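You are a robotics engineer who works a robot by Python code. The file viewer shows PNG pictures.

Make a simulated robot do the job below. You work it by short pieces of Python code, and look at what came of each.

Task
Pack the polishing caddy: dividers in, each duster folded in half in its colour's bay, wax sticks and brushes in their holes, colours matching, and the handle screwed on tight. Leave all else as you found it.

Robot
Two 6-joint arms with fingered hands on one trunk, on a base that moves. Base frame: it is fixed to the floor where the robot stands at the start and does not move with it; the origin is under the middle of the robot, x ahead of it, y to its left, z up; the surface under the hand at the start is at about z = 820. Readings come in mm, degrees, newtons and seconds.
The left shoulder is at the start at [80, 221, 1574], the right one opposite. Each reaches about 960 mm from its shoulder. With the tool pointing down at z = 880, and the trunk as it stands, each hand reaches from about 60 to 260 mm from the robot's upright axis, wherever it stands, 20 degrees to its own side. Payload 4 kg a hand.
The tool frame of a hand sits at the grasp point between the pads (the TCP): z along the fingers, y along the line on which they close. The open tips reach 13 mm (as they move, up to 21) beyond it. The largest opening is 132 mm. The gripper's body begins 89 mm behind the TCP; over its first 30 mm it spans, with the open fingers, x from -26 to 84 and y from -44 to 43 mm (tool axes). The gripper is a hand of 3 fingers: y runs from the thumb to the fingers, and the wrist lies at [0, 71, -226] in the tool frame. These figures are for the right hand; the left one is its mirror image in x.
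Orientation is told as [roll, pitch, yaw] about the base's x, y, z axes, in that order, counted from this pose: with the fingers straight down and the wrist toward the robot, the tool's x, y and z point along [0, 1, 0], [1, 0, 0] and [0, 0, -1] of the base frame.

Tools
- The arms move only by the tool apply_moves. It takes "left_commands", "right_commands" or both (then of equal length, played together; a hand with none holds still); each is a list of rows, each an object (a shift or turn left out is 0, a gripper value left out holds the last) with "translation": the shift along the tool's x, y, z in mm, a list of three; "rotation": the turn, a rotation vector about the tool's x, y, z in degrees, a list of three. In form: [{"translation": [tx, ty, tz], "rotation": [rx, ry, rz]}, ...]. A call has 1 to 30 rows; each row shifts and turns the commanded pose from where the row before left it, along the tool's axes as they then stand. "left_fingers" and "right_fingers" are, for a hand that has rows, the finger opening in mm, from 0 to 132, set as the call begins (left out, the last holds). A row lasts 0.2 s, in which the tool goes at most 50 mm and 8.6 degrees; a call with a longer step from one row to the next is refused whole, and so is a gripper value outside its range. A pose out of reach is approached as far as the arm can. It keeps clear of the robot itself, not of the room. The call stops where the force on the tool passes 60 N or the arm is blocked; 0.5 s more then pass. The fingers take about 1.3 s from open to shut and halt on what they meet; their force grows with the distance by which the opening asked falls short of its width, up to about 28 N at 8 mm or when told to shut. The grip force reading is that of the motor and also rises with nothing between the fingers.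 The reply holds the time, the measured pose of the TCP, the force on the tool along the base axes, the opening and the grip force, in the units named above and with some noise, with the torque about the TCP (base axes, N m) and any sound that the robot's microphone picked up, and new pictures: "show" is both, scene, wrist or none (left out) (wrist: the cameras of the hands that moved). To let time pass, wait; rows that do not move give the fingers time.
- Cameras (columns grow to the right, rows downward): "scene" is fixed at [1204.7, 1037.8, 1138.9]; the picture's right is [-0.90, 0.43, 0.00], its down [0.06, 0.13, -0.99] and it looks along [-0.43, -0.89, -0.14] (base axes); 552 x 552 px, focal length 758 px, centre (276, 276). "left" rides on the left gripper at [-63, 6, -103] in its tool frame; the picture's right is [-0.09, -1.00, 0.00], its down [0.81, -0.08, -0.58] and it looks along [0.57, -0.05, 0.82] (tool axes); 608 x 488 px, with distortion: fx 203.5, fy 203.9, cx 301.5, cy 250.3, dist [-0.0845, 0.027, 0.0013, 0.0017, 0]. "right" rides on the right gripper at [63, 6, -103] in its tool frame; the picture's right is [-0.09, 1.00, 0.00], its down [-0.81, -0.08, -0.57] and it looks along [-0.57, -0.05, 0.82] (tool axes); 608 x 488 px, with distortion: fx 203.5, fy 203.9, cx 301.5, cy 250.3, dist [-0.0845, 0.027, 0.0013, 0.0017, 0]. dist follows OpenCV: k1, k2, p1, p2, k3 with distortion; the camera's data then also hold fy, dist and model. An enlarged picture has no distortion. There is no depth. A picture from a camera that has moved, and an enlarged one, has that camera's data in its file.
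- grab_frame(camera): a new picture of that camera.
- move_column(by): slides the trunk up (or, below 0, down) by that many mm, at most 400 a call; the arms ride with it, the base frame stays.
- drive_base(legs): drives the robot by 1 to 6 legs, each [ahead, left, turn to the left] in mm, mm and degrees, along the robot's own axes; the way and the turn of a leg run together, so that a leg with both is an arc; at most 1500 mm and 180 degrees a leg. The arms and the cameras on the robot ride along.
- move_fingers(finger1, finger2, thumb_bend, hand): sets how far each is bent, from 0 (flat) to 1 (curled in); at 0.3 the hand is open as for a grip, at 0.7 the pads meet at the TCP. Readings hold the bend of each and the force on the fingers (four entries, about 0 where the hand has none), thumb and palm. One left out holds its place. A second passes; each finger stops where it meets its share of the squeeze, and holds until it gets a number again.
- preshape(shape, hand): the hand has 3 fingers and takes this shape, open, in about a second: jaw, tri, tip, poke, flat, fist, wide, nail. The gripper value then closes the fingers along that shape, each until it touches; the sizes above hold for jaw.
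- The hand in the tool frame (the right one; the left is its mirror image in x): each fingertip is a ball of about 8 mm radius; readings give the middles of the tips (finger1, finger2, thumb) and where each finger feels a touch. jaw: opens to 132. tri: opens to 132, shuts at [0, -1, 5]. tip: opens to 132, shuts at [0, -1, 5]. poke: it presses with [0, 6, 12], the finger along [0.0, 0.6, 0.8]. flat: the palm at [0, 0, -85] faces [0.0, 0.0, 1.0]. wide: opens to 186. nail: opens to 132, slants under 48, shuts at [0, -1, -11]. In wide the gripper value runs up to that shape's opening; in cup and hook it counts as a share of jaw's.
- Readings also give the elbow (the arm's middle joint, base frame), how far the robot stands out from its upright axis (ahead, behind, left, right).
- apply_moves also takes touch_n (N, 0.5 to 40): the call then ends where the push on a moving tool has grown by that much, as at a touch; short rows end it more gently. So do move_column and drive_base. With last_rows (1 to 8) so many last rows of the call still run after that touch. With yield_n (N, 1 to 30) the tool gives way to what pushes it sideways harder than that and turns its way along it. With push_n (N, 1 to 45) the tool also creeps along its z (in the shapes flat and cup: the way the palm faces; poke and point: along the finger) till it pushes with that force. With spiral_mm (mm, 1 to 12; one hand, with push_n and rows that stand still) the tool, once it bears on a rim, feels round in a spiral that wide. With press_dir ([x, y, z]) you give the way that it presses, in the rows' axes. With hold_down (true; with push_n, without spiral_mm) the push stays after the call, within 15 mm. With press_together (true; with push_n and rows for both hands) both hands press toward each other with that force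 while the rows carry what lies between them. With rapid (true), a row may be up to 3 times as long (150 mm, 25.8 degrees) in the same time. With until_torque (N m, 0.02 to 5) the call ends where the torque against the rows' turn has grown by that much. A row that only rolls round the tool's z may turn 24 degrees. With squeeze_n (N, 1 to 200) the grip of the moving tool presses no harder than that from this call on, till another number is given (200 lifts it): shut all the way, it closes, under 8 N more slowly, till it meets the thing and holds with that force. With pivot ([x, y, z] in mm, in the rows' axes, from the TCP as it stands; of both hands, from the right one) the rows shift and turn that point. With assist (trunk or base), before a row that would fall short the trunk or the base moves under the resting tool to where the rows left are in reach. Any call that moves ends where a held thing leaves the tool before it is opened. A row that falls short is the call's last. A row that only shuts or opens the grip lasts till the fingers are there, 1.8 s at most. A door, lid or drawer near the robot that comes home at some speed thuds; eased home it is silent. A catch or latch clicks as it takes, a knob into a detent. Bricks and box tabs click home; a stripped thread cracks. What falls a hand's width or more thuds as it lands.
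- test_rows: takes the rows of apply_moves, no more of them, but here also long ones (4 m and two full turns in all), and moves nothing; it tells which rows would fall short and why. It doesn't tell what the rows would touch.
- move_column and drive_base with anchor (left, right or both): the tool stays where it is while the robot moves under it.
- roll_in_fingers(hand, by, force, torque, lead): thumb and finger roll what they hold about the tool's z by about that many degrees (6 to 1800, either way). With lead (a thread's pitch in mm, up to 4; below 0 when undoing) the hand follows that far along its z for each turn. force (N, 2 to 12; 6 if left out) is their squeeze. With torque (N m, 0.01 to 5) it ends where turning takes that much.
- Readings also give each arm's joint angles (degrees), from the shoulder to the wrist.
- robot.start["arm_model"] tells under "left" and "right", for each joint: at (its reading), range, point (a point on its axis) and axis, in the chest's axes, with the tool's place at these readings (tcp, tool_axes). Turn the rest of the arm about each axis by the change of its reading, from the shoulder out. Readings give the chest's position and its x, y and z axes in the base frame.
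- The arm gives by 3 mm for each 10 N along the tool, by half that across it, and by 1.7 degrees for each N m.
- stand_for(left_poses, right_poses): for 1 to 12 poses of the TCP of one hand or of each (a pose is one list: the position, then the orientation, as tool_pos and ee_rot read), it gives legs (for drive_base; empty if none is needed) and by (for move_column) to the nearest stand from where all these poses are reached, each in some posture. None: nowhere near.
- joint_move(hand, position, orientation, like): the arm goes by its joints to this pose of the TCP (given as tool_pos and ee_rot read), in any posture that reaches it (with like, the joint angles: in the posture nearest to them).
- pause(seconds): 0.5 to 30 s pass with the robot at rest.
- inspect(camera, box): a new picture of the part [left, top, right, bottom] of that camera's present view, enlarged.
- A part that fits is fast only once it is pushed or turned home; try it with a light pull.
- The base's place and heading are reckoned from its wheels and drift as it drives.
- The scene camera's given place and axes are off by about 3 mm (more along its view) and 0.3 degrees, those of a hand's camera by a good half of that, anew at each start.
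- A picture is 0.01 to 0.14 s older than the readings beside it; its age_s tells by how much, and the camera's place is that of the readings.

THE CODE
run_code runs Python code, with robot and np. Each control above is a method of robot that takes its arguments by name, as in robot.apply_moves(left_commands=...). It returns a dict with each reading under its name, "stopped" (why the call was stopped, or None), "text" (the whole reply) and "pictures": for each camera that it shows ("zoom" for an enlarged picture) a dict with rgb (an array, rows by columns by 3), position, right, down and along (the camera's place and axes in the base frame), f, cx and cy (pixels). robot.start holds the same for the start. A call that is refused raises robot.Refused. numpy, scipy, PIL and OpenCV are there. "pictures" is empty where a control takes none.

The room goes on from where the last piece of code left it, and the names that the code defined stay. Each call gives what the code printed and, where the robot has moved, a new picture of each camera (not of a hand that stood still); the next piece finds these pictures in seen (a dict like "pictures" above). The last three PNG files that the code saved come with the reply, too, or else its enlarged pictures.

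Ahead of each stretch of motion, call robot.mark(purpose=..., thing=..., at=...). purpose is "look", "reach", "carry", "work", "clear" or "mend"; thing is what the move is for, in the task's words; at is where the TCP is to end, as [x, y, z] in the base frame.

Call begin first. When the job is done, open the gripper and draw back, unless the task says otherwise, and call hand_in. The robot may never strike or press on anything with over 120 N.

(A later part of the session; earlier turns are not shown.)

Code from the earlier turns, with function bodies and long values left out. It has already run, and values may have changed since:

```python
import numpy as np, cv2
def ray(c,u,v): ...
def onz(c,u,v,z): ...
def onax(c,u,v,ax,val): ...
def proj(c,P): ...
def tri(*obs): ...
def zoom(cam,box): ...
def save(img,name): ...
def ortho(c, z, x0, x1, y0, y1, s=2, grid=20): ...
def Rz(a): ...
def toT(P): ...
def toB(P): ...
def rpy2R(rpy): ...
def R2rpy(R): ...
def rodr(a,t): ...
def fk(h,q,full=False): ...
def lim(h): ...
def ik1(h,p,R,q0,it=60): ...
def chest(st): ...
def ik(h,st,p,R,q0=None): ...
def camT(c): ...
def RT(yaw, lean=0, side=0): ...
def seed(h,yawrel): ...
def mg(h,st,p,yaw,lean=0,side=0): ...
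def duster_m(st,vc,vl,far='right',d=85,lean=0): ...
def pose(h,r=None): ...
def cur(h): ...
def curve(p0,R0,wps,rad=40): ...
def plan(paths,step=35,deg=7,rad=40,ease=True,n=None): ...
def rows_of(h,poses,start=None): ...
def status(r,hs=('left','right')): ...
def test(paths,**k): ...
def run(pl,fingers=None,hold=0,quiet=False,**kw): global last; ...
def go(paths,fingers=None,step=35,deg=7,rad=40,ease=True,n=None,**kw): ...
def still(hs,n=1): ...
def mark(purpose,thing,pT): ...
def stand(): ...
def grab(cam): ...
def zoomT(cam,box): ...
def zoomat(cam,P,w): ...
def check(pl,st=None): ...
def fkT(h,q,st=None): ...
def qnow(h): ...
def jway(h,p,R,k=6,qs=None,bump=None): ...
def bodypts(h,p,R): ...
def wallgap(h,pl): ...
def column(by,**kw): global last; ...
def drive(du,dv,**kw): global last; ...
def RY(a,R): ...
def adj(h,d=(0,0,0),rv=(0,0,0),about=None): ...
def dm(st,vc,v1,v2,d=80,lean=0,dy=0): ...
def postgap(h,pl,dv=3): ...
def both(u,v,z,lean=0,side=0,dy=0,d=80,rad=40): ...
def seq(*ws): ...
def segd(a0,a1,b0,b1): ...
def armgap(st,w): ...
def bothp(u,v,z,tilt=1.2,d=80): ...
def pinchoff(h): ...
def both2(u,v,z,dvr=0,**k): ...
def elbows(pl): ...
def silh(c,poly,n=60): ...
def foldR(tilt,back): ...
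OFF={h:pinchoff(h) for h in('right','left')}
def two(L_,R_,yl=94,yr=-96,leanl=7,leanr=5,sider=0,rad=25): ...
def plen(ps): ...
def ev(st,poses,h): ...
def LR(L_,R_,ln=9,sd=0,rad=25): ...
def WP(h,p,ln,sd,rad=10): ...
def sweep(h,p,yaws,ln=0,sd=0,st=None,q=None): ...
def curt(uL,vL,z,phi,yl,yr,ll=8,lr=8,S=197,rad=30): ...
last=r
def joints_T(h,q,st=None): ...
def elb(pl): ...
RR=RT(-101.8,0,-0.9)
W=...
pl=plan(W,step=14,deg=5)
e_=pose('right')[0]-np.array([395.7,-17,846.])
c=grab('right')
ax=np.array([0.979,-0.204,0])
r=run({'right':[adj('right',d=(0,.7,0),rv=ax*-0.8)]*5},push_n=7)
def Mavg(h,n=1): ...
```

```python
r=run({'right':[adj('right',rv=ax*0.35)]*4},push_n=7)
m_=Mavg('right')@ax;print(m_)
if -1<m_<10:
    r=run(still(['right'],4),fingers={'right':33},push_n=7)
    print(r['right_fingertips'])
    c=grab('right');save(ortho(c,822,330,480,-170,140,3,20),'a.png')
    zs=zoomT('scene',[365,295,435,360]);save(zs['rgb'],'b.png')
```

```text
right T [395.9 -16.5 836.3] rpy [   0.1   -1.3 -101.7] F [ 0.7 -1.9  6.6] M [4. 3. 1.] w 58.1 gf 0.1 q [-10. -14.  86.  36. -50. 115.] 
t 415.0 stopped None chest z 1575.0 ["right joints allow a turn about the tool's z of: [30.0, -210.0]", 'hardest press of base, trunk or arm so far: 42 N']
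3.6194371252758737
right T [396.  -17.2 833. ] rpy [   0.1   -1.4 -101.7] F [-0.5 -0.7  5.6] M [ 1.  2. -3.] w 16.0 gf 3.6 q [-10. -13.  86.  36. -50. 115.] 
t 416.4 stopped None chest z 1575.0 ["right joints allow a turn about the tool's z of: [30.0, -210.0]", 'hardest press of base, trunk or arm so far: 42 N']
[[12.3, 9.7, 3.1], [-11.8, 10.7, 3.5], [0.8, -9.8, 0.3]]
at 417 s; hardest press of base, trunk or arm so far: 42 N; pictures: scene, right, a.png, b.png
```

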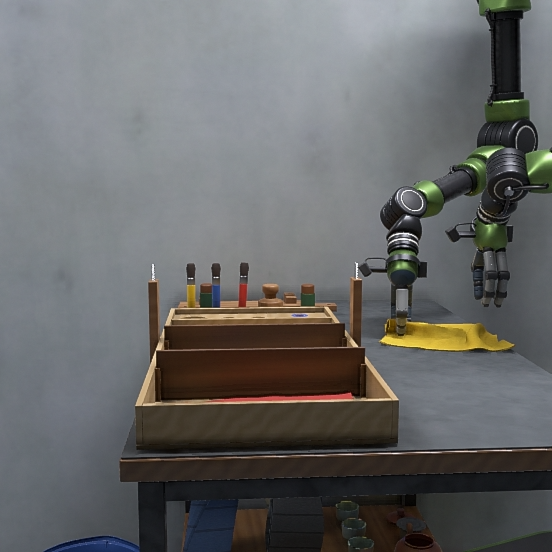

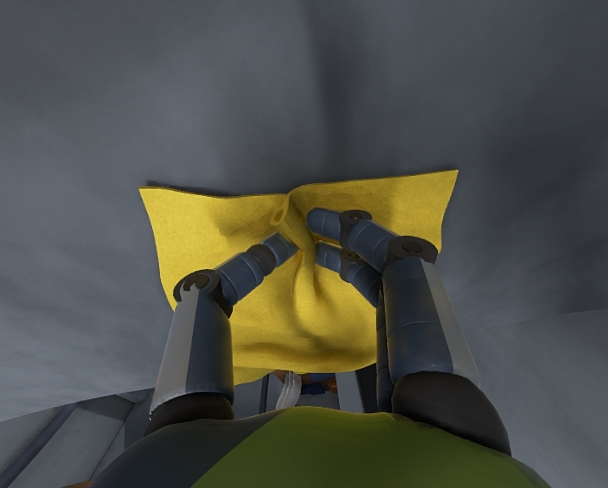

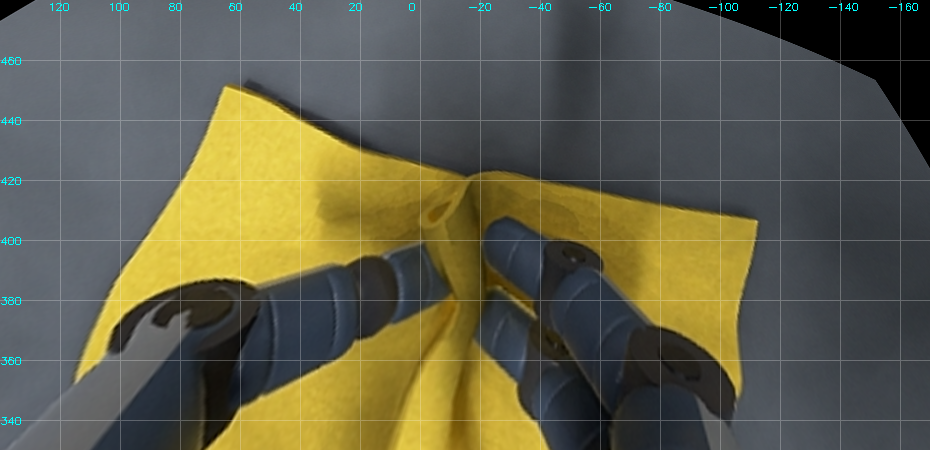

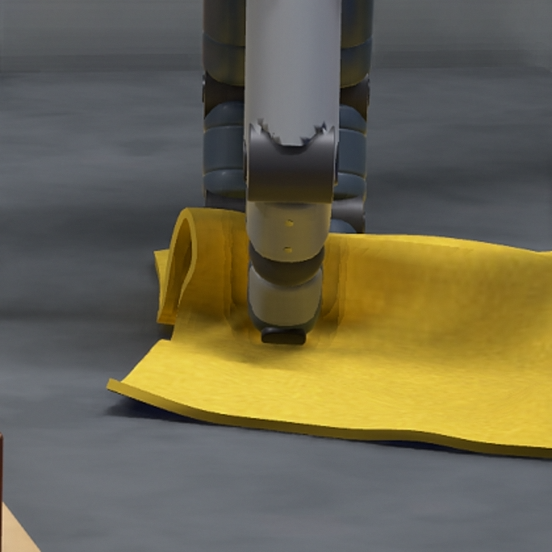

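```python
r=run(still(['right'],3),fingers={'right':0},push_n=3);print(r['right_fingertips'])
OFF['right']=pinchoff('right')
mark('carry','yellow duster',(472,12,848))
r=go({'right':[(np.array([405,-14,846.]),RT(-101,0),6),(np.array([472,12,848.]),RT(-91,1))]},step=10)
c=grab('right');cl=grab('left')
save(ortho(cl,822,200,380,-150,170,3,20),'b.png')
zs=zoomT('scene',[340,290,520,370]); save(zs['rgb'],'c.png')
```

```text
right T [395.8 -17.7 832.9] rpy [   0.1   -1.4 -101.7] F [ 0.1 -1.4  2.9] M [-1.  4.  0.] w 11.4 gf 28.2 q [-10. -13.  86.  36. -50. 115.] 
t 417.6 stopped None chest z 1574.6 ["right joints allow a turn about the tool's z of: [30.0, -210.0]", 'hardest press of base, trunk or arm so far: 42 N']
[[11.8, 8.6, 3.1], [-11.8, 8.3, 3.5], [-0.3, -8.3, 1.5]]
right T [472.4  11.9 847.4] rpy [  0.9  -0.2 -91.1] F [0.1 0.6 0. ] M [-4.  2.  2.] w 10.8 gf 27.9 q [ -6.  -2.  76.  40. -59. 102.]  err [ 0.4 -0.1 -0.6] [-0.2  0.1 -0.1]
t 420.4 stopped None chest z 1574.6 ["right joints allow a turn about the tool's z of: [40.0, -300.0]", 'hardest press of base, trunk or arm so far: 42 N']
at 420 s; hardest press of base, trunk or arm so far: 42 N; pictures: scene, right, b.png, c.png
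```

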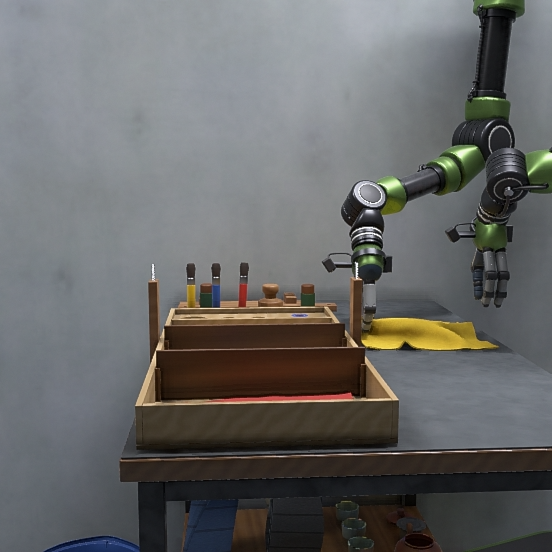

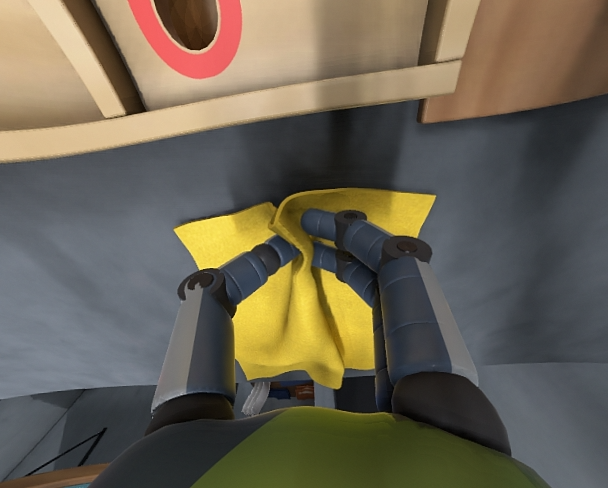

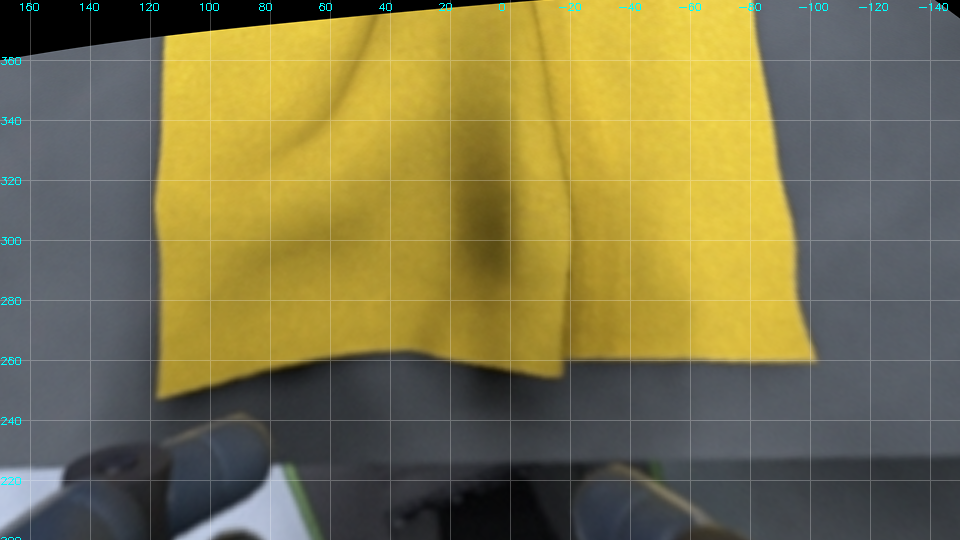

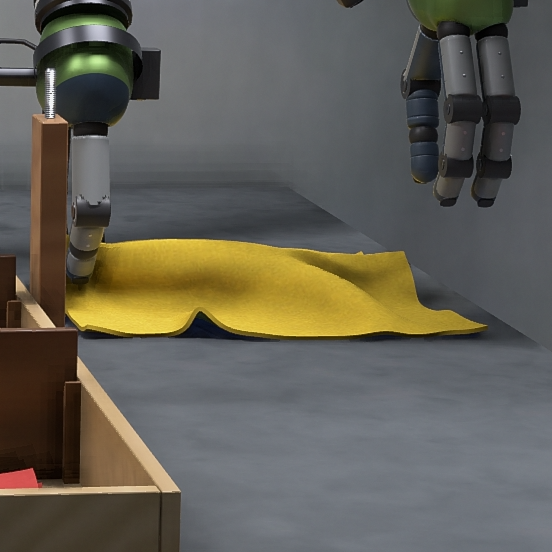

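```python
zl=zoomT('left',[180,90,480,250]);save(zl['rgb'],'a.png')
zs=zoomT('scene',[445,305,510,360]);save(zs['rgb'],'b.png')
zr=zoomT('right',[225,320,385,410]);save(zr['rgb'],'c.png')
```

```text
at 420 s; hardest press of base, trunk or arm so far: 42 N; pictures: a.png, b.png, c.png
```

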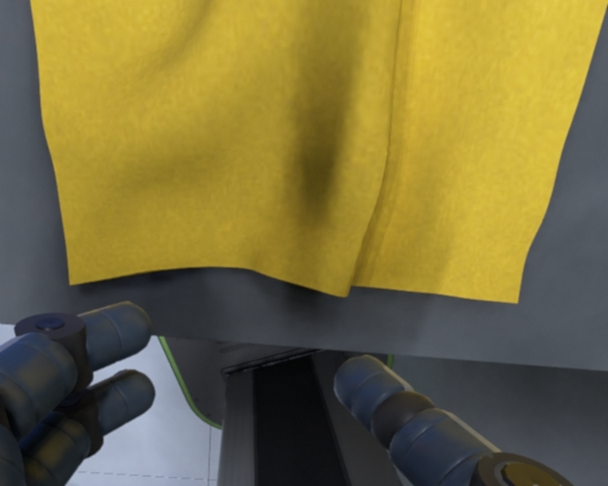

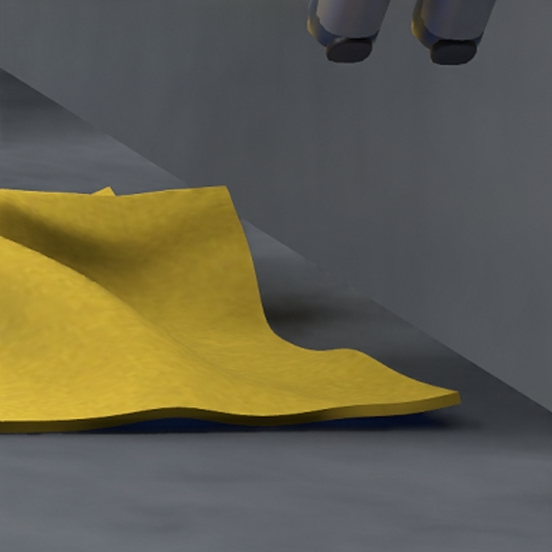

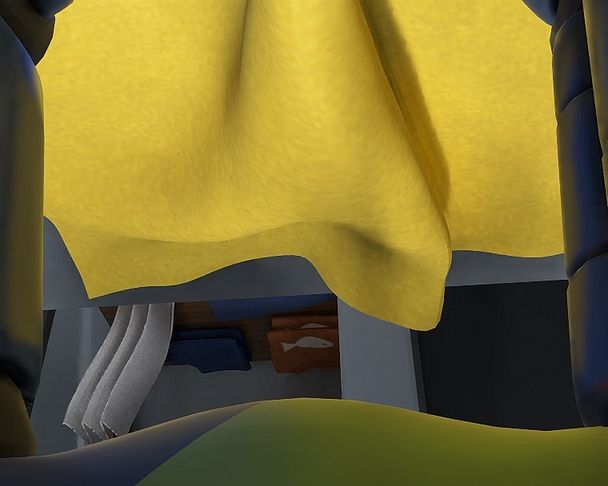

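```python
print('L corner',tri((zl,70,285),(zs,459,392)),tri((zl,70,285),(zr,90,299)))
print('R corner',tri((zl,518,303),(zs,108,187)))
print('crest',tri((zl,343,296),(zs,226,186)),tri((zl,345,296),(zr,428,330)))
B=np.array([(90,299),(130,290),(180,282),(220,268),(260,258),(300,256),(320,275),(340,300),(380,318),(425,331),(440,318),(446,280),(452,250),(500,256),(560,255)],float)
t=np.linspace(0,len(B)-1,600);Bi=np.c_[np.interp(t,range(len(B)),B[:,0]),np.interp(t,range(len(B)),B[:,1])]
S_=np.array([(459,392),(420,382),(385,364),(355,349),(315,350),(285,342),(266,322),(257,270),(243,225),(226,186)],float)
t=np.linspace(0,len(S_)-1,600);Si=np.c_[np.interp(t,range(len(S_)),S_[:,0]),np.interp(t,range(len(S_)),S_[:,1])]
E=[]
for b_ in B[:10]:
    L_=np.array([(70,285),(110,279),(150,271),(200,267),(245,268),(280,280),(315,289),(345,296)],float)
    t=np.linspace(0,len(L_)-1,200);Li=np.c_[np.interp(t,range(len(L_)),L_[:,0]),np.interp(t,range(len(L_)),L_[:,1])]
    rs=[tri((zr,*b_),(zs,*s_)) for s_ in Si[::3]];k=int(np.argmin([x[1][0] for x in rs]));print(b_,rs[k]);E.append(rs[k][0])
print(onz(zr,452,250,822),onz(zl,352,287,822))
```

```text
L corner (array([247.8, 115.5, 826.4]), array([0.7, 0.7])) (array([249.3, 112.4, 829.3]), array([1.5, 1.5]))
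R corner (array([258.8, -97.7, 827.7]), array([2.5, 2.5]))
crest (array([259.2,  -8.7, 845.6]), array([2.2, 2.2])) (array([262.7,  -8.3, 849.3]), array([0.7, 0.7]))
[ 90. 299.] (array([284.3,  97.9, 843.9]), array([0., 0.]))
[130. 290.] (array([280.2,  86.6, 840.2]), array([0.1, 0.1]))
[180. 282.] (array([235.6,  81.8, 818.9]), array([0., 0.]))
[220. 268.] (array([270.1,  59.6, 830.5]), array([0., 0.]))
[260. 258.] (array([254.1,  48.5, 820.5]), array([0., 0.]))
[300. 256.] (array([246.7,  34.6, 817.3]), array([0., 0.]))
[320. 275.] (array([260.1,  26.4, 830. ]), array([0., 0.]))
[340. 300.] (array([260.8,  19.9, 838.4]), array([0., 0.]))
[380. 318.] (array([259.8,   7.2, 843.9]), array([0., 0.]))
[425. 331.] (array([257.2,  -6.9, 846.6]), array([0.7, 0.7]))
[255.  -20.3 822. ] [259.5 -19.  822. ]
at 420 s; hardest press of base, trunk or arm so far: 42 N; pictures: none, as the robot has not moved
```

```python
RL=RT(90,0,1.2)
mark('reach','yellow duster',(292,8,835))
W={'left':[(np.array([290,9,872.]),RL,15),(np.array([292,8,846.]),RL)]}
r=go(W,fingers={'left':46},step=12,quiet=True)
e_=pose('left')[0]-np.array([292,8,846.]);print(e_)
r=run({'left':[(np.array([292-e_[0]*.5,8-e_[1]*.5,z]),RL) for z in (842.,839,837,835,833)]},touch_n=3,quiet=True)
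r=run(still(['left'],5),push_n=7)
cl=grab('left');save(ortho(cl,822,220,380,-130,150,3,20),'a.png')
print(r['left_fingertips'])
```

```text
[-2.3  3.3 -1.6]
left T [291.4   9.4 837. ] rpy [ 0.  -1.2 90.2] F [-1.  -0.5  7.5] M [-21.   0.  -2.] w 46.1 gf 0.1 q [-43.  -6.  79.  40. -64.  96.] 
t 425.2 stopped None chest z 1574.9 ["left joints allow a turn about the tool's z of: [130.0, -50.0]", 'hardest press of base, trunk or arm so far: 42 N']
[[-12.1, 30.3, 4.7], [11.5, 30.8, 4.8], [-0.3, -32.3, 4.3]]
at 425 s; hardest press of base, trunk or arm so far: 42 N; pictures: scene, left, a.png
```

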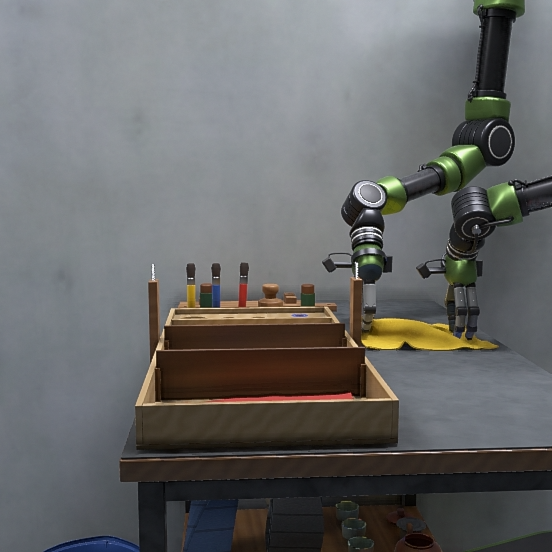

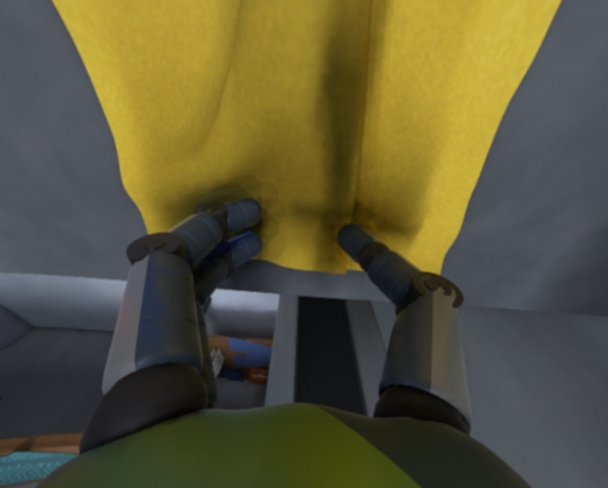

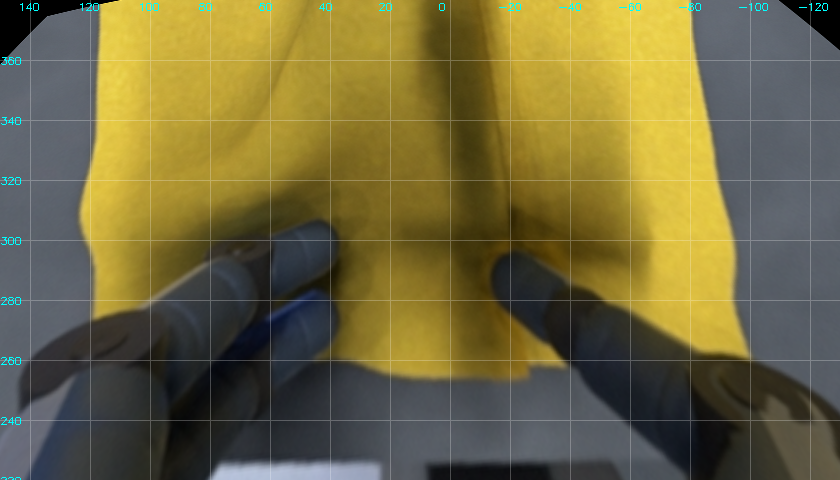

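```python
zl=zoomT('left',[230,160,430,300]);save(zl['rgb'],'a.png')
zr=zoomT('right',[255,320,385,410]);save(zr['rgb'],'b.png')
zs=zoomT('scene',[445,305,510,360]);save(zs['rgb'],'c.png')
```

```text
at 425 s; hardest press of base, trunk or arm so far: 42 N; pictures: a.png, b.png, c.png
```

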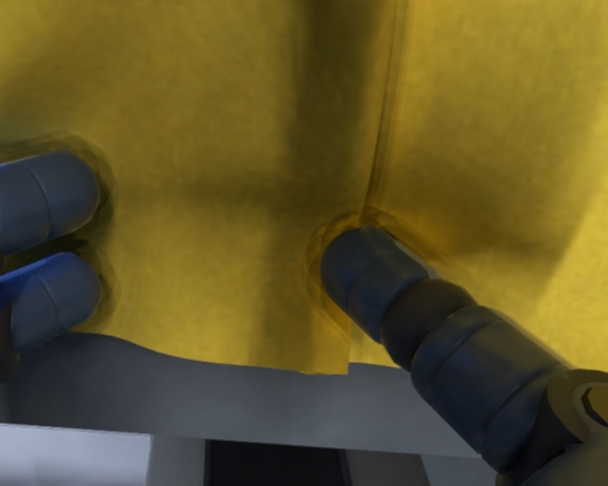

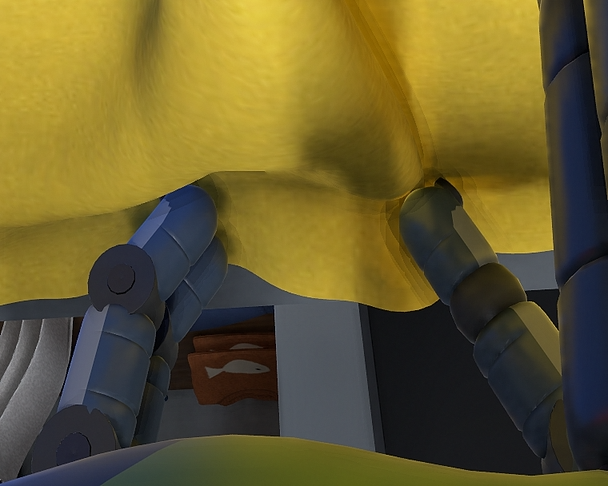

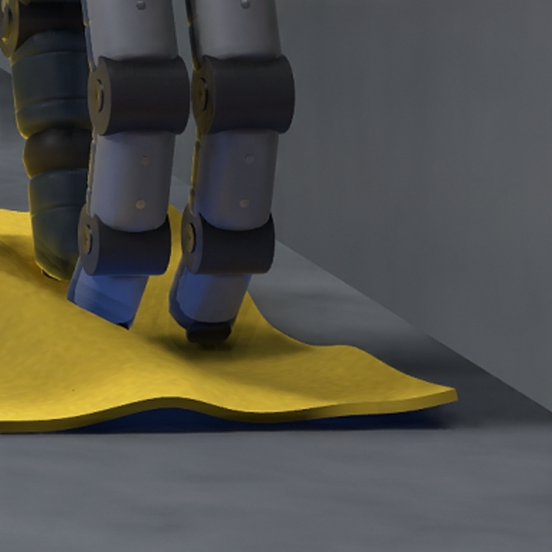

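```python
RL=RT(90,0,0.6)
mark('mend','yellow duster',(292,1,835))
p0=pose('left')[0]
r=go({'left':[(p0+[0,-1,14],RL,5),(np.array([292,0.5,851.]),RL,5),(np.array([292,0.5,843.]),RL)]},fingers={'left':54},step=7,quiet=True)
e_=pose('left')[0]-np.array([292,0.5,843.]);print(e_)
r=run({'left':[(np.array([292-e_[0]*.5,0.5-e_[1]*.5,z]),RL) for z in (839.,837,835,833,831)]},touch_n=3,quiet=True)
r=run(still(['left'],5),push_n=7)
zl=zoomT('left',[230,160,430,300]);save(zl['rgb'],'a.png')
zr=zoomT('right',[255,320,385,410]);save(zr['rgb'],'b.png')
```

```text
[ 0.6  0.4 -4.6]
left T [292.4  -0.2 835.6] rpy [-0.  -0.6 90.2] F [-0.3  1.7  7.2] M [-8. -1. -1.] w 52.7 gf 0.2 q [-44.  -5.  78.  41. -63.  96.] 
t 429.6 stopped None chest z 1574.5 ["left joints allow a turn about the tool's z of: [110.0, -50.0]", 'hardest press of base, trunk or arm so far: 42 N']
at 430 s; hardest press of base, trunk or arm so far: 42 N; pictures: scene, left, a.png, b.png
```

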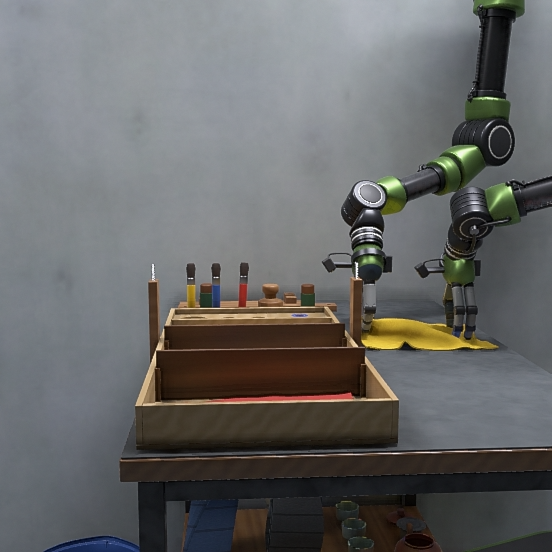

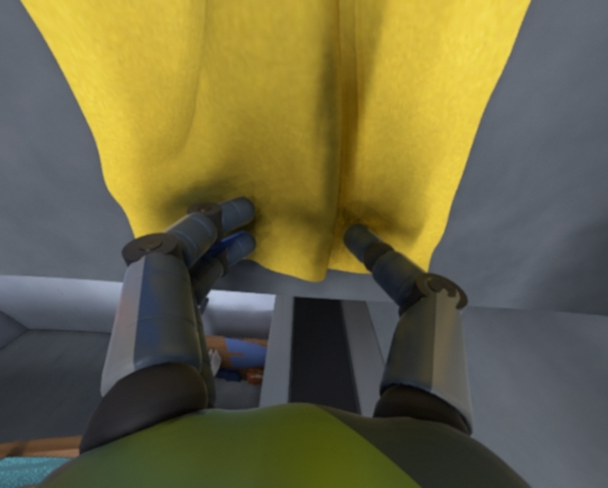

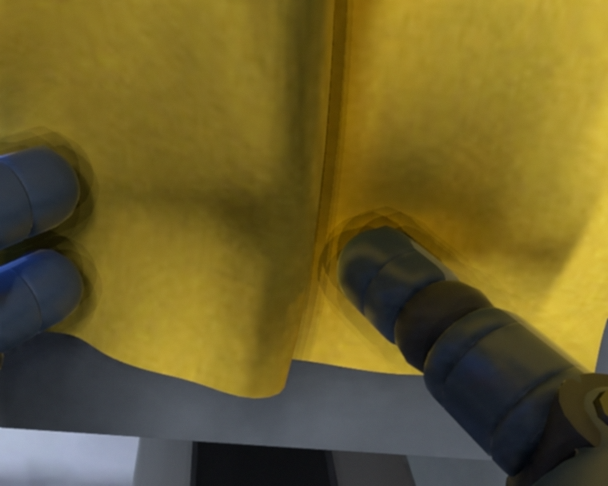

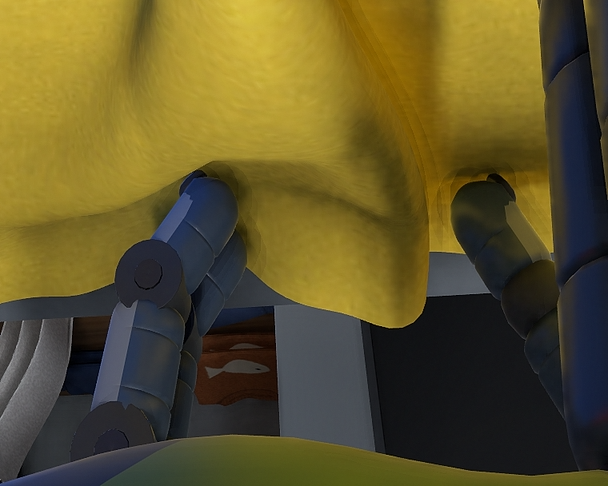

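```python
r=run({'left':[adj('left',rv=(-0.45,0,0))]*3},push_n=6)
r=run(still(['left'],4),fingers={'left':33},push_n=6)
print(r['left_fingertips'])
zl=zoomT('left',[170,150,450,320]);save(zl['rgb'],'a.png')
zr=zoomT('right',[225,300,385,410]);save(zr['rgb'],'b.png')
cl=grab('left');save(ortho(cl,822,220,380,-130,150,3,20),'c.png')
```

```text
left T [292.3   0.1 835.4] rpy [-0.  -0.6 90.2] F [1.3 2.1 6.1] M [-6. -2.  1.] w 53.9 gf 0.1 q [-44.  -5.  78.  41. -63.  96.] 
t 430.4 stopped None chest z 1574.5 ["left joints allow a turn about the tool's z of: [120.0, -50.0]", 'hardest press of base, trunk or arm so far: 42 N']
left T [291.9   2.6 832.5] rpy [ 0.1 -0.8 90.2] F [-1.9  1.4 10.3] M [6. 4. 0.] w 15.2 gf 1.7 q [-44.  -5.  78.  41. -63.  96.] 
t 432.1 stopped None chest z 1574.1 ["left joints allow a turn about the tool's z of: [120.0, -50.0]", 'hardest press of base, trunk or arm so far: 42 N']
[[-12.0, 11.1, 2.9], [11.5, 10.9, 3.1], [-0.6, -11.3, 1.9]]
at 432 s; hardest press of base, trunk or arm so far: 42 N; pictures: scene, left, a.png, b.png, c.png
```

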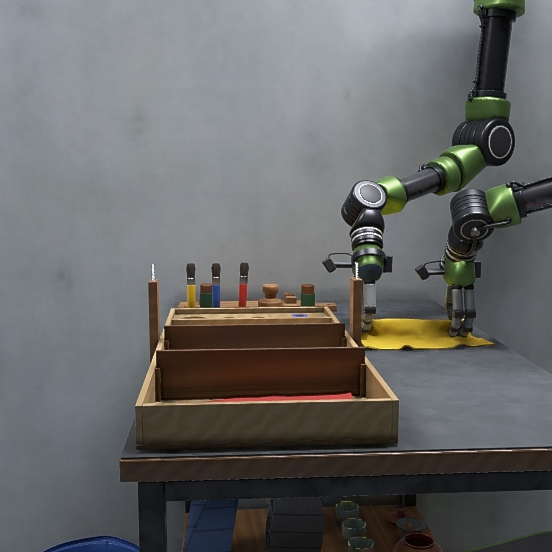

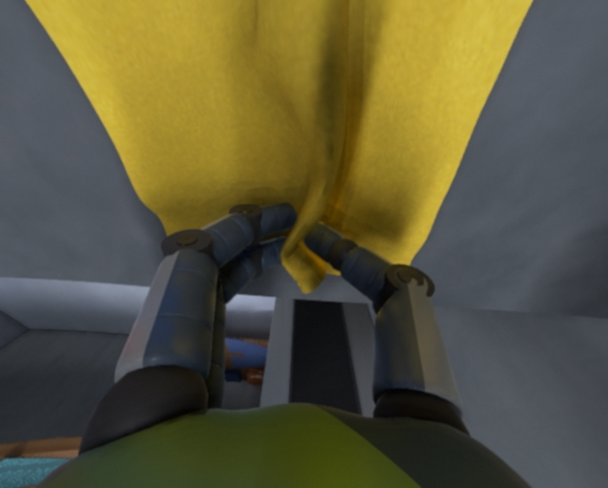

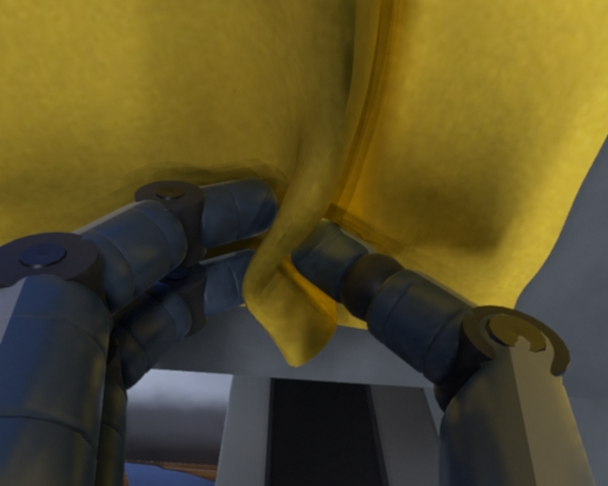

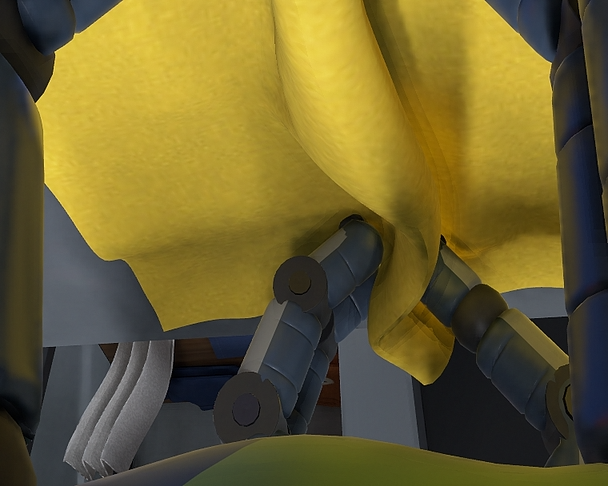

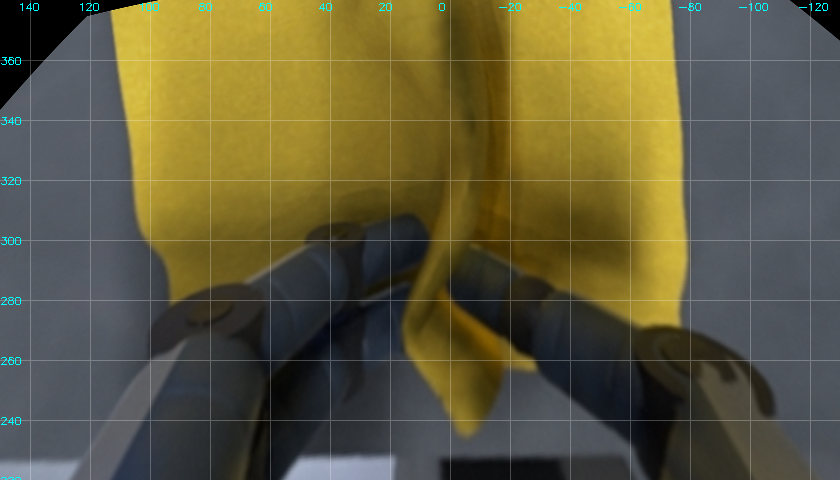

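```python
r=run(still(['left'],3),fingers={'left':0},push_n=3);print(r['left_fingertips'])
OFF['left']=pinchoff('left');OFF['right']=pinchoff('right');print(OFF)
D=90
mark('carry','yellow duster',(475,8,1005))
W=seq(two((292,3,880),(472,11,893),92,-91,2,2),two((296,6,995),(476,8,1003),94,-94,6,6))
pl=plan(W,step=18);check(pl);elb(pl)
r=run(pl)
zs=zoomT('scene',[320,215,480,320]); save(zs['rgb'],'a.png')
zr=zoomT('right',[200,130,420,400]); save(zr['rgb'],'b.png')
```

```text
left T [291.9   2.6 832.9] rpy [ 0.2 -0.5 90.3] F [1.3 1.9 2.5] M [ 4. -4.  0.] w 11.5 gf 28.3 q [-44.  -5.  78.  42. -63.  96.] 
t 433.1 stopped None chest z 1574.3 ["left joints allow a turn about the tool's z of: [120.0, -50.0]", 'hardest press of base, trunk or arm so far: 42 N']
[[-12.1, 6.9, 2.1], [11.7, 8.1, 3.1], [-0.5, -5.6, 0.5]]
{'right': array([0. , 1.1, 5. ]), 'left': array([0., 1., 5.])}
181 180 right [55, 54, 52, 50, 48, 47, 46, 44, 43, 40, 38, 37] q end [ -7.  -8. 110.  31. -75. 120.]
left [52, 51, 50, 49, 47, 46, 44, 43, 40, 37, 34, 33] q end [-45. -14. 114.  34. -77. 114.]
right elbow v [-209, -212, -214, -217, -219, -221, -223, -225, -226, -227, -227, -227]
left elbow v [190, 193, 196, 199, 202, 204, 206, 207, 208, 209, 210, 210]
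right T [ 475.1   10.2 1006.9] rpy [  5.4  -0.  -94. ] F [-0.   0.3 -0.3] M [-4. -1.  0.] w 10.8 gf 28.0 q [ -7.  -7. 110.  31. -76. 121.]  err [-0.4  1.1 -1.1] [-0.4  0.6 -0. ]
left T [ 294.9    2.6 1000.4] rpy [-5.7  0.1 93.6] F [0.8 0.5 0.5] M [ 2. -3. -1.] w 10.8 gf 27.9 q [-45. -13. 113.  34. -78. 114.]  err [-0.6 -2.4  0.4] [ 0.3  0.3 -0.4]
t 436.3 stopped None chest z 1574.4 ["left joints allow a turn about the tool's z of: [50.0, -40.0]", "right joints allow a turn about the tool's z of: [40.0, -60.0]", 'hardest press of base, trunk or arm so far: 42 N']
at 437 s; hardest press of base, trunk or arm so far: 42 N; pictures: scene, right, left, a.png, b.png
```

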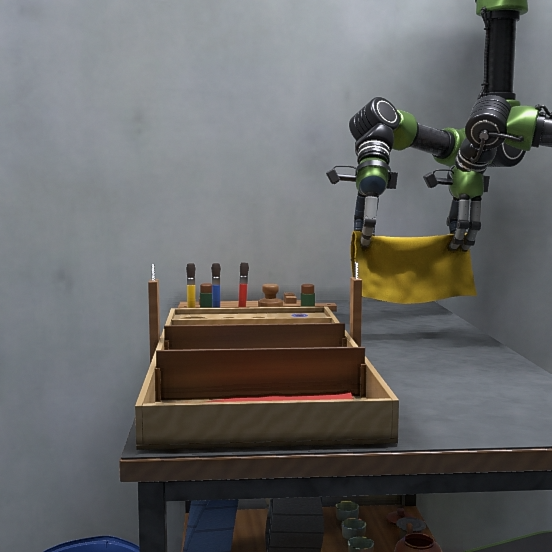

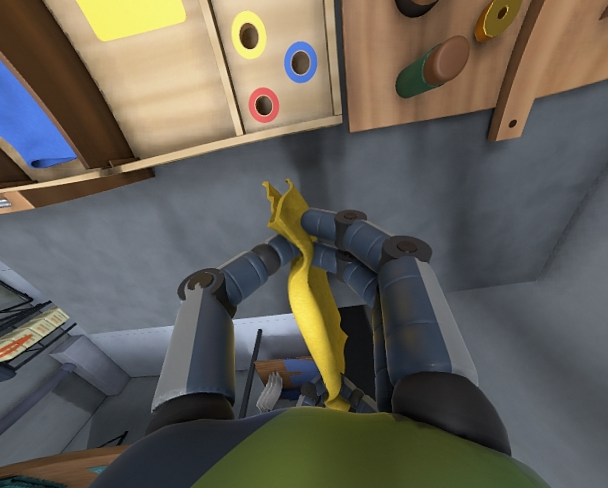

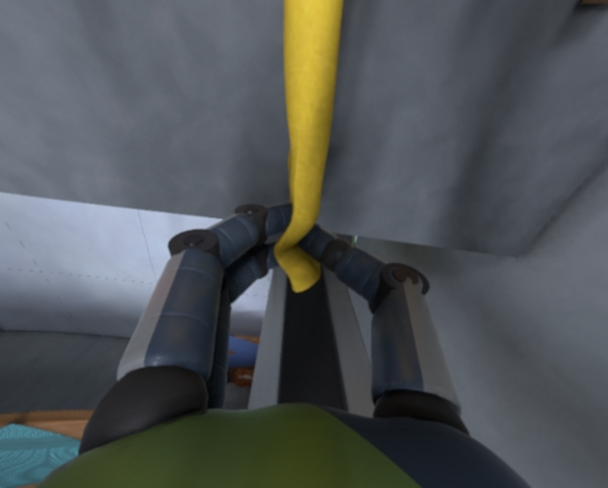

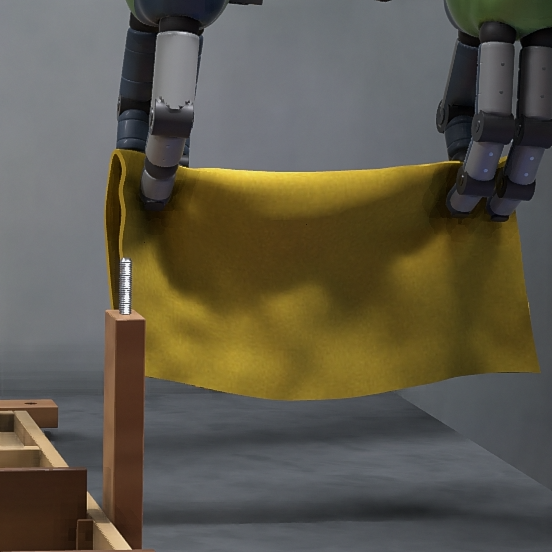

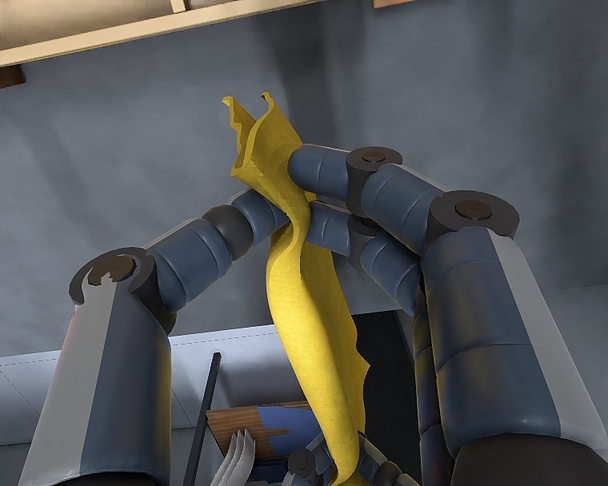

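```python
def LR2(L_,R_,ll=6,lr=15,sd=0,rad=25,yl=92,yr=-92):
    return {'left':(np.array(L_,float),RT(yl,ll,sd),rad),'right':(np.array(R_,float),RT(yr,lr,sd),rad)}
W=seq(LR2((601,10,1128),(781,14,1136),8,15))
pl=plan(W,step=30);qs=check(pl);elb(pl)
WB=seq(LR2((601,40,948),(781,46,956),8,15),LR2((601,75,919),(781,82,926),7,15),LR2((601,118,890),(781,126,895),6,15),LR2((601,158,864),(781,167,866),6,15))
for h in('left','right'):
    q=qs[h];o=[]
    for p,R,_ in WB[h]:
        q,e,m=ik(h,stand()[:3]+(1414,),p,R,q);o.append(round(m) if e<1 else -round(e))
    print(h,o,postgap(h,{h:[w[:2] for w in WB[h]]}))
```

```text
right [37, 38, 36, 35, 33, 33, 32, 32, 32, 32, 32, 33, 34, 34] q end [  6.  34.  73.  34. -81. 105.]
left [34, 35, 33, 31, 29, 28, 26, 26, 25, 25, 25, 25, 26, 26] q end [-33.  34.  73.  37. -89. 106.]
right elbow v [-224, -216, -207, -199, -191, -184, -178, -172, -167, -163, -158, -155, -152, -151]
left elbow v [206, 199, 190, 182, 176, 170, 164, 160, 156, 152, 149, 147, 145, 144]
left [26, 26, 27, 28] [144, 107, 65, 26]
right [39, 46, 43, -1] [143, 111, 74, 41]
at 437 s; hardest press of base, trunk or arm so far: 42 N; pictures: none, as the robot has not moved
```

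```python
W=seq(LR2((601,10,1158),(781,14,1166),8,15))
pl=plan(W,step=30);qs=check(pl)
mark('carry','yellow duster',(781,14,976))
r=run(pl,quiet=True)
r=column(-190)
pl=plan(WB,step=13);check(pl)
zs=zoomT('scene',[170,225,340,335]); save(zs['rgb'],'a.png')
```

```text
right [37, 37, 35, 34, 32, 31, 30, 29, 29, 29, 29, 30, 30, 30] q end [  6.  36.  76.  34. -85. 108.]
left [34, 35, 32, 30, 28, 26, 24, 23, 23, 22, 22, 22, 22, 22] q end [-33.  35.  76.  37. -93. 108.]
left T [599.9   6.6 968.5] rpy [-7.9  0.4 91.8] F [ 0.5 -0.   0.2] M [1. 2. 3.] w 10.4 gf 27.7 q [-33.  36.  76.  38. -93. 108.] 
right T [780.2  16.2 974.9] rpy [ 14.9   0.1 -92.2] F [-0.2  0.5 -0.3] M [-4.  5. -2.] w 10.8 gf 28.3 q [  5.  36.  76.  33. -84. 108.]  err [-0.8  2.2 -1.1] [-0.4  0.1 -0.3]
t 444.4 stopped None chest z 1385.1 ['hardest press of base, trunk or arm so far: 42 N']
right [31, 32, 34, 35, 37, 39, 41, 43, 45, 47, 49, 49, 46, 42, 37, 33, 31] q end [ -8.  49.  33.  35. -53. 102.]
left [22, 23, 23, 23, 23, 23, 23, 23, 23, 23, 23, 23, 23, 23, 24, 24, 24] q end [-18.  33.  63.  40. -91.  89.]
at 445 s; hardest press of base, trunk or arm so far: 42 N; pictures: scene, right, left, a.png
```

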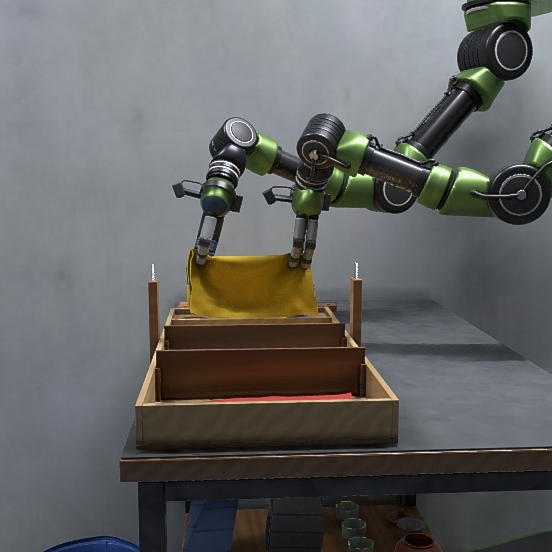

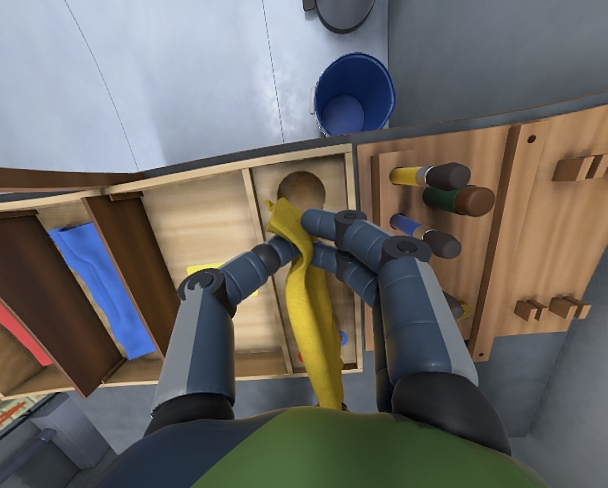

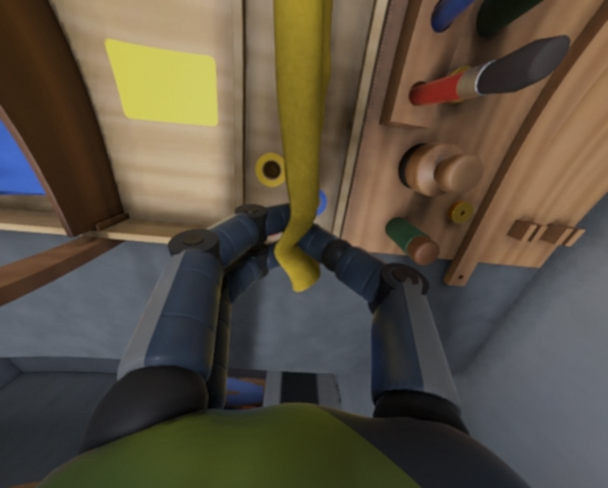

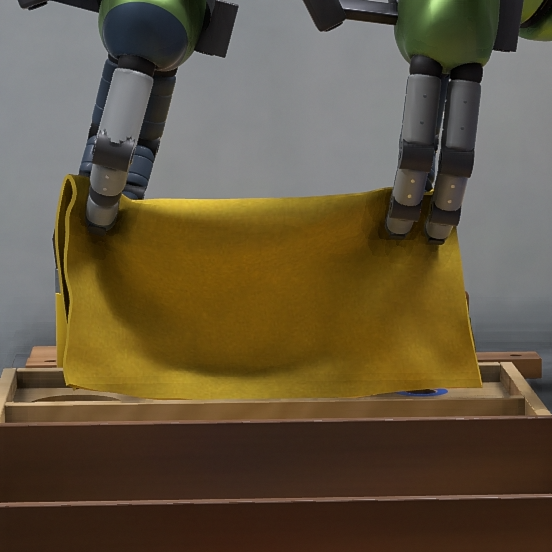

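```python
mark('carry','yellow duster',(781,167,866))
r=run(pl)
c=grab('right'); save(ortho(c,831,520,860,40,260,2.6,20),'b.png')
zr=zoomT('right',[240,110,460,290]); save(zr['rgb'],'a.png')
```

```text
right T [780.5 168.3 864.1] rpy [ 14.9   0.1 -92.2] F [-0.1 -0.7  0.5] M [ 1.  2. -1.] w 10.8 gf 27.9 q [ -8.  50.  32.  34. -52. 102.]  err [-0.5  1.3 -1.9] [-0.4  0.1 -0.3]
left T [601.8 157.6 863.9] rpy [-6.3 -0.1 91.8] F [ 1.4  0.7 -0.6] M [ 1. -5. -1.] w 10.4 gf 28.2 q [-18.  33.  64.  40. -91.  88.]  err [ 0.8 -0.4 -0.1] [ 0.3 -0.3 -0.2]
t 449.7 stopped None chest z 1385.2 ["left joints allow a turn about the tool's z of: [90.0, -80.0]", "right joints allow a turn about the tool's z of: [40.0, -10.0]", 'hardest press of base, trunk or arm so far: 42 N']
at 451 s; hardest press of base, trunk or arm so far: 42 N; pictures: scene, right, left, b.png, a.png
```

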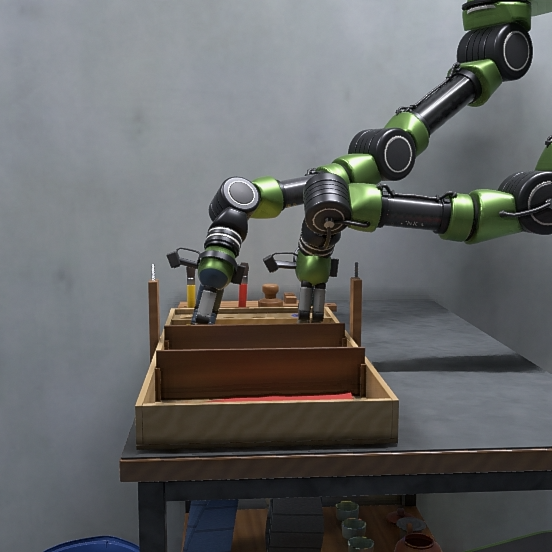

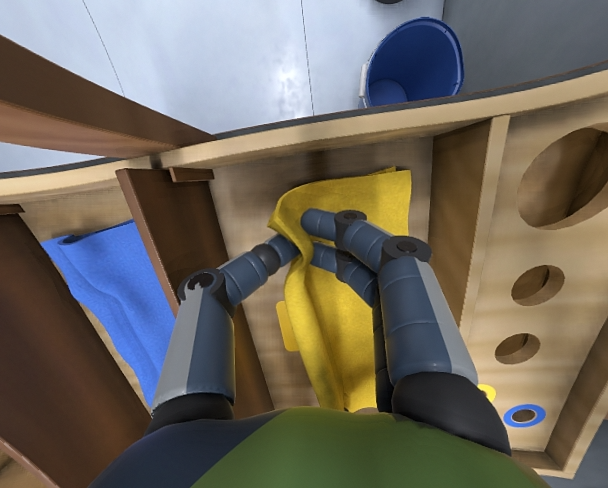

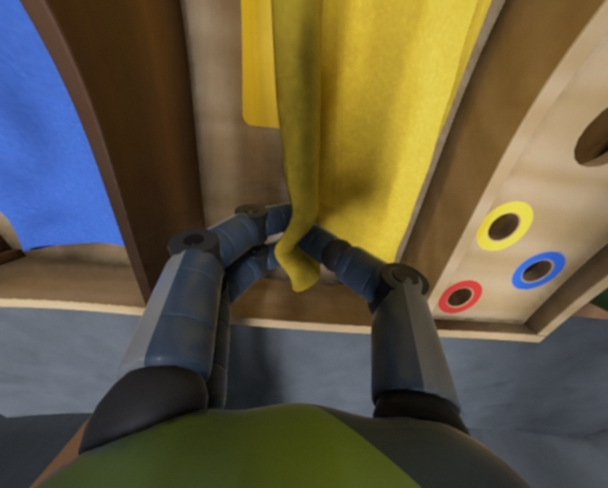

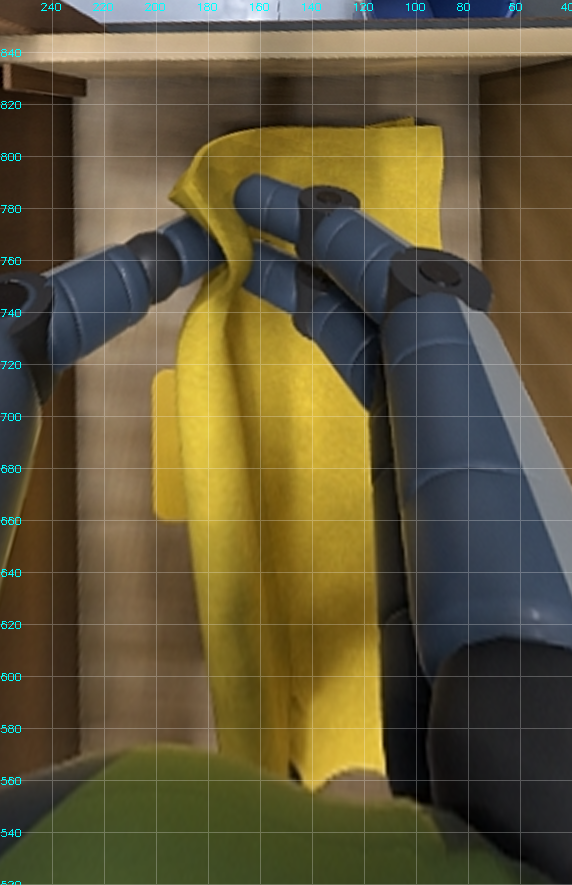

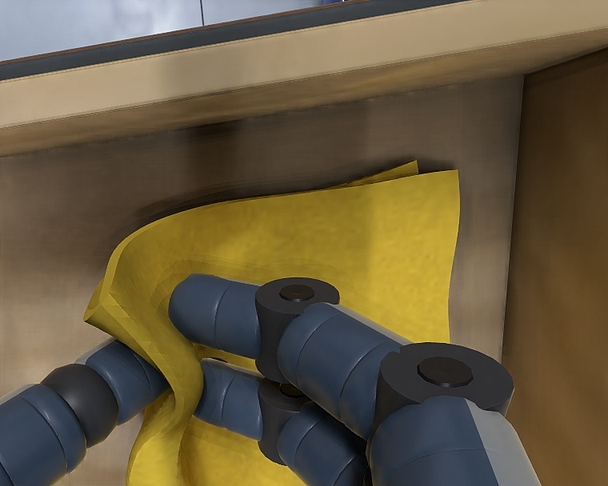

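```python
mark('clear','yellow duster',(778,170,930))
r=run({'left':[adj('left',d=(0,3,0))]*4,'right':[adj('right',d=(0,0,0))]*4},fingers={'left':58,'right':56})
c=grab('right'); save(ortho(c,833,520,860,40,260,2.6,20),'b.png')
```

```text
left T [601.6 162.7 863.8] rpy [-6.3 -0.1 91.7] F [-0.4  0.2  0.1] M [3. 0. 0.] w 57.6 gf 0.1 q [-18.  33.  64.  40. -92.  88.]  err [ 0.6  1.7 -0.2] [ 0.3 -0.3 -0.3]
right T [780.6 168.3 864.2] rpy [ 14.9   0.1 -92.2] F [ 0.3  0.1 -0.8] M [ 1.  3. -3.] w 55.9 gf 0.1 q [ -8.  50.  32.  34. -52. 102.]  err [-0.4  1.3 -1.8] [-0.4  0.1 -0.3]
t 451.8 stopped None chest z 1385.2 ["left joints allow a turn about the tool's z of: [100.0, -80.0]", "right joints allow a turn about the tool's z of: [40.0, -10.0]", 'hardest press of base, trunk or arm so far: 42 N']
at 452 s; hardest press of base, trunk or arm so far: 42 N; pictures: scene, right, left, b.png
```

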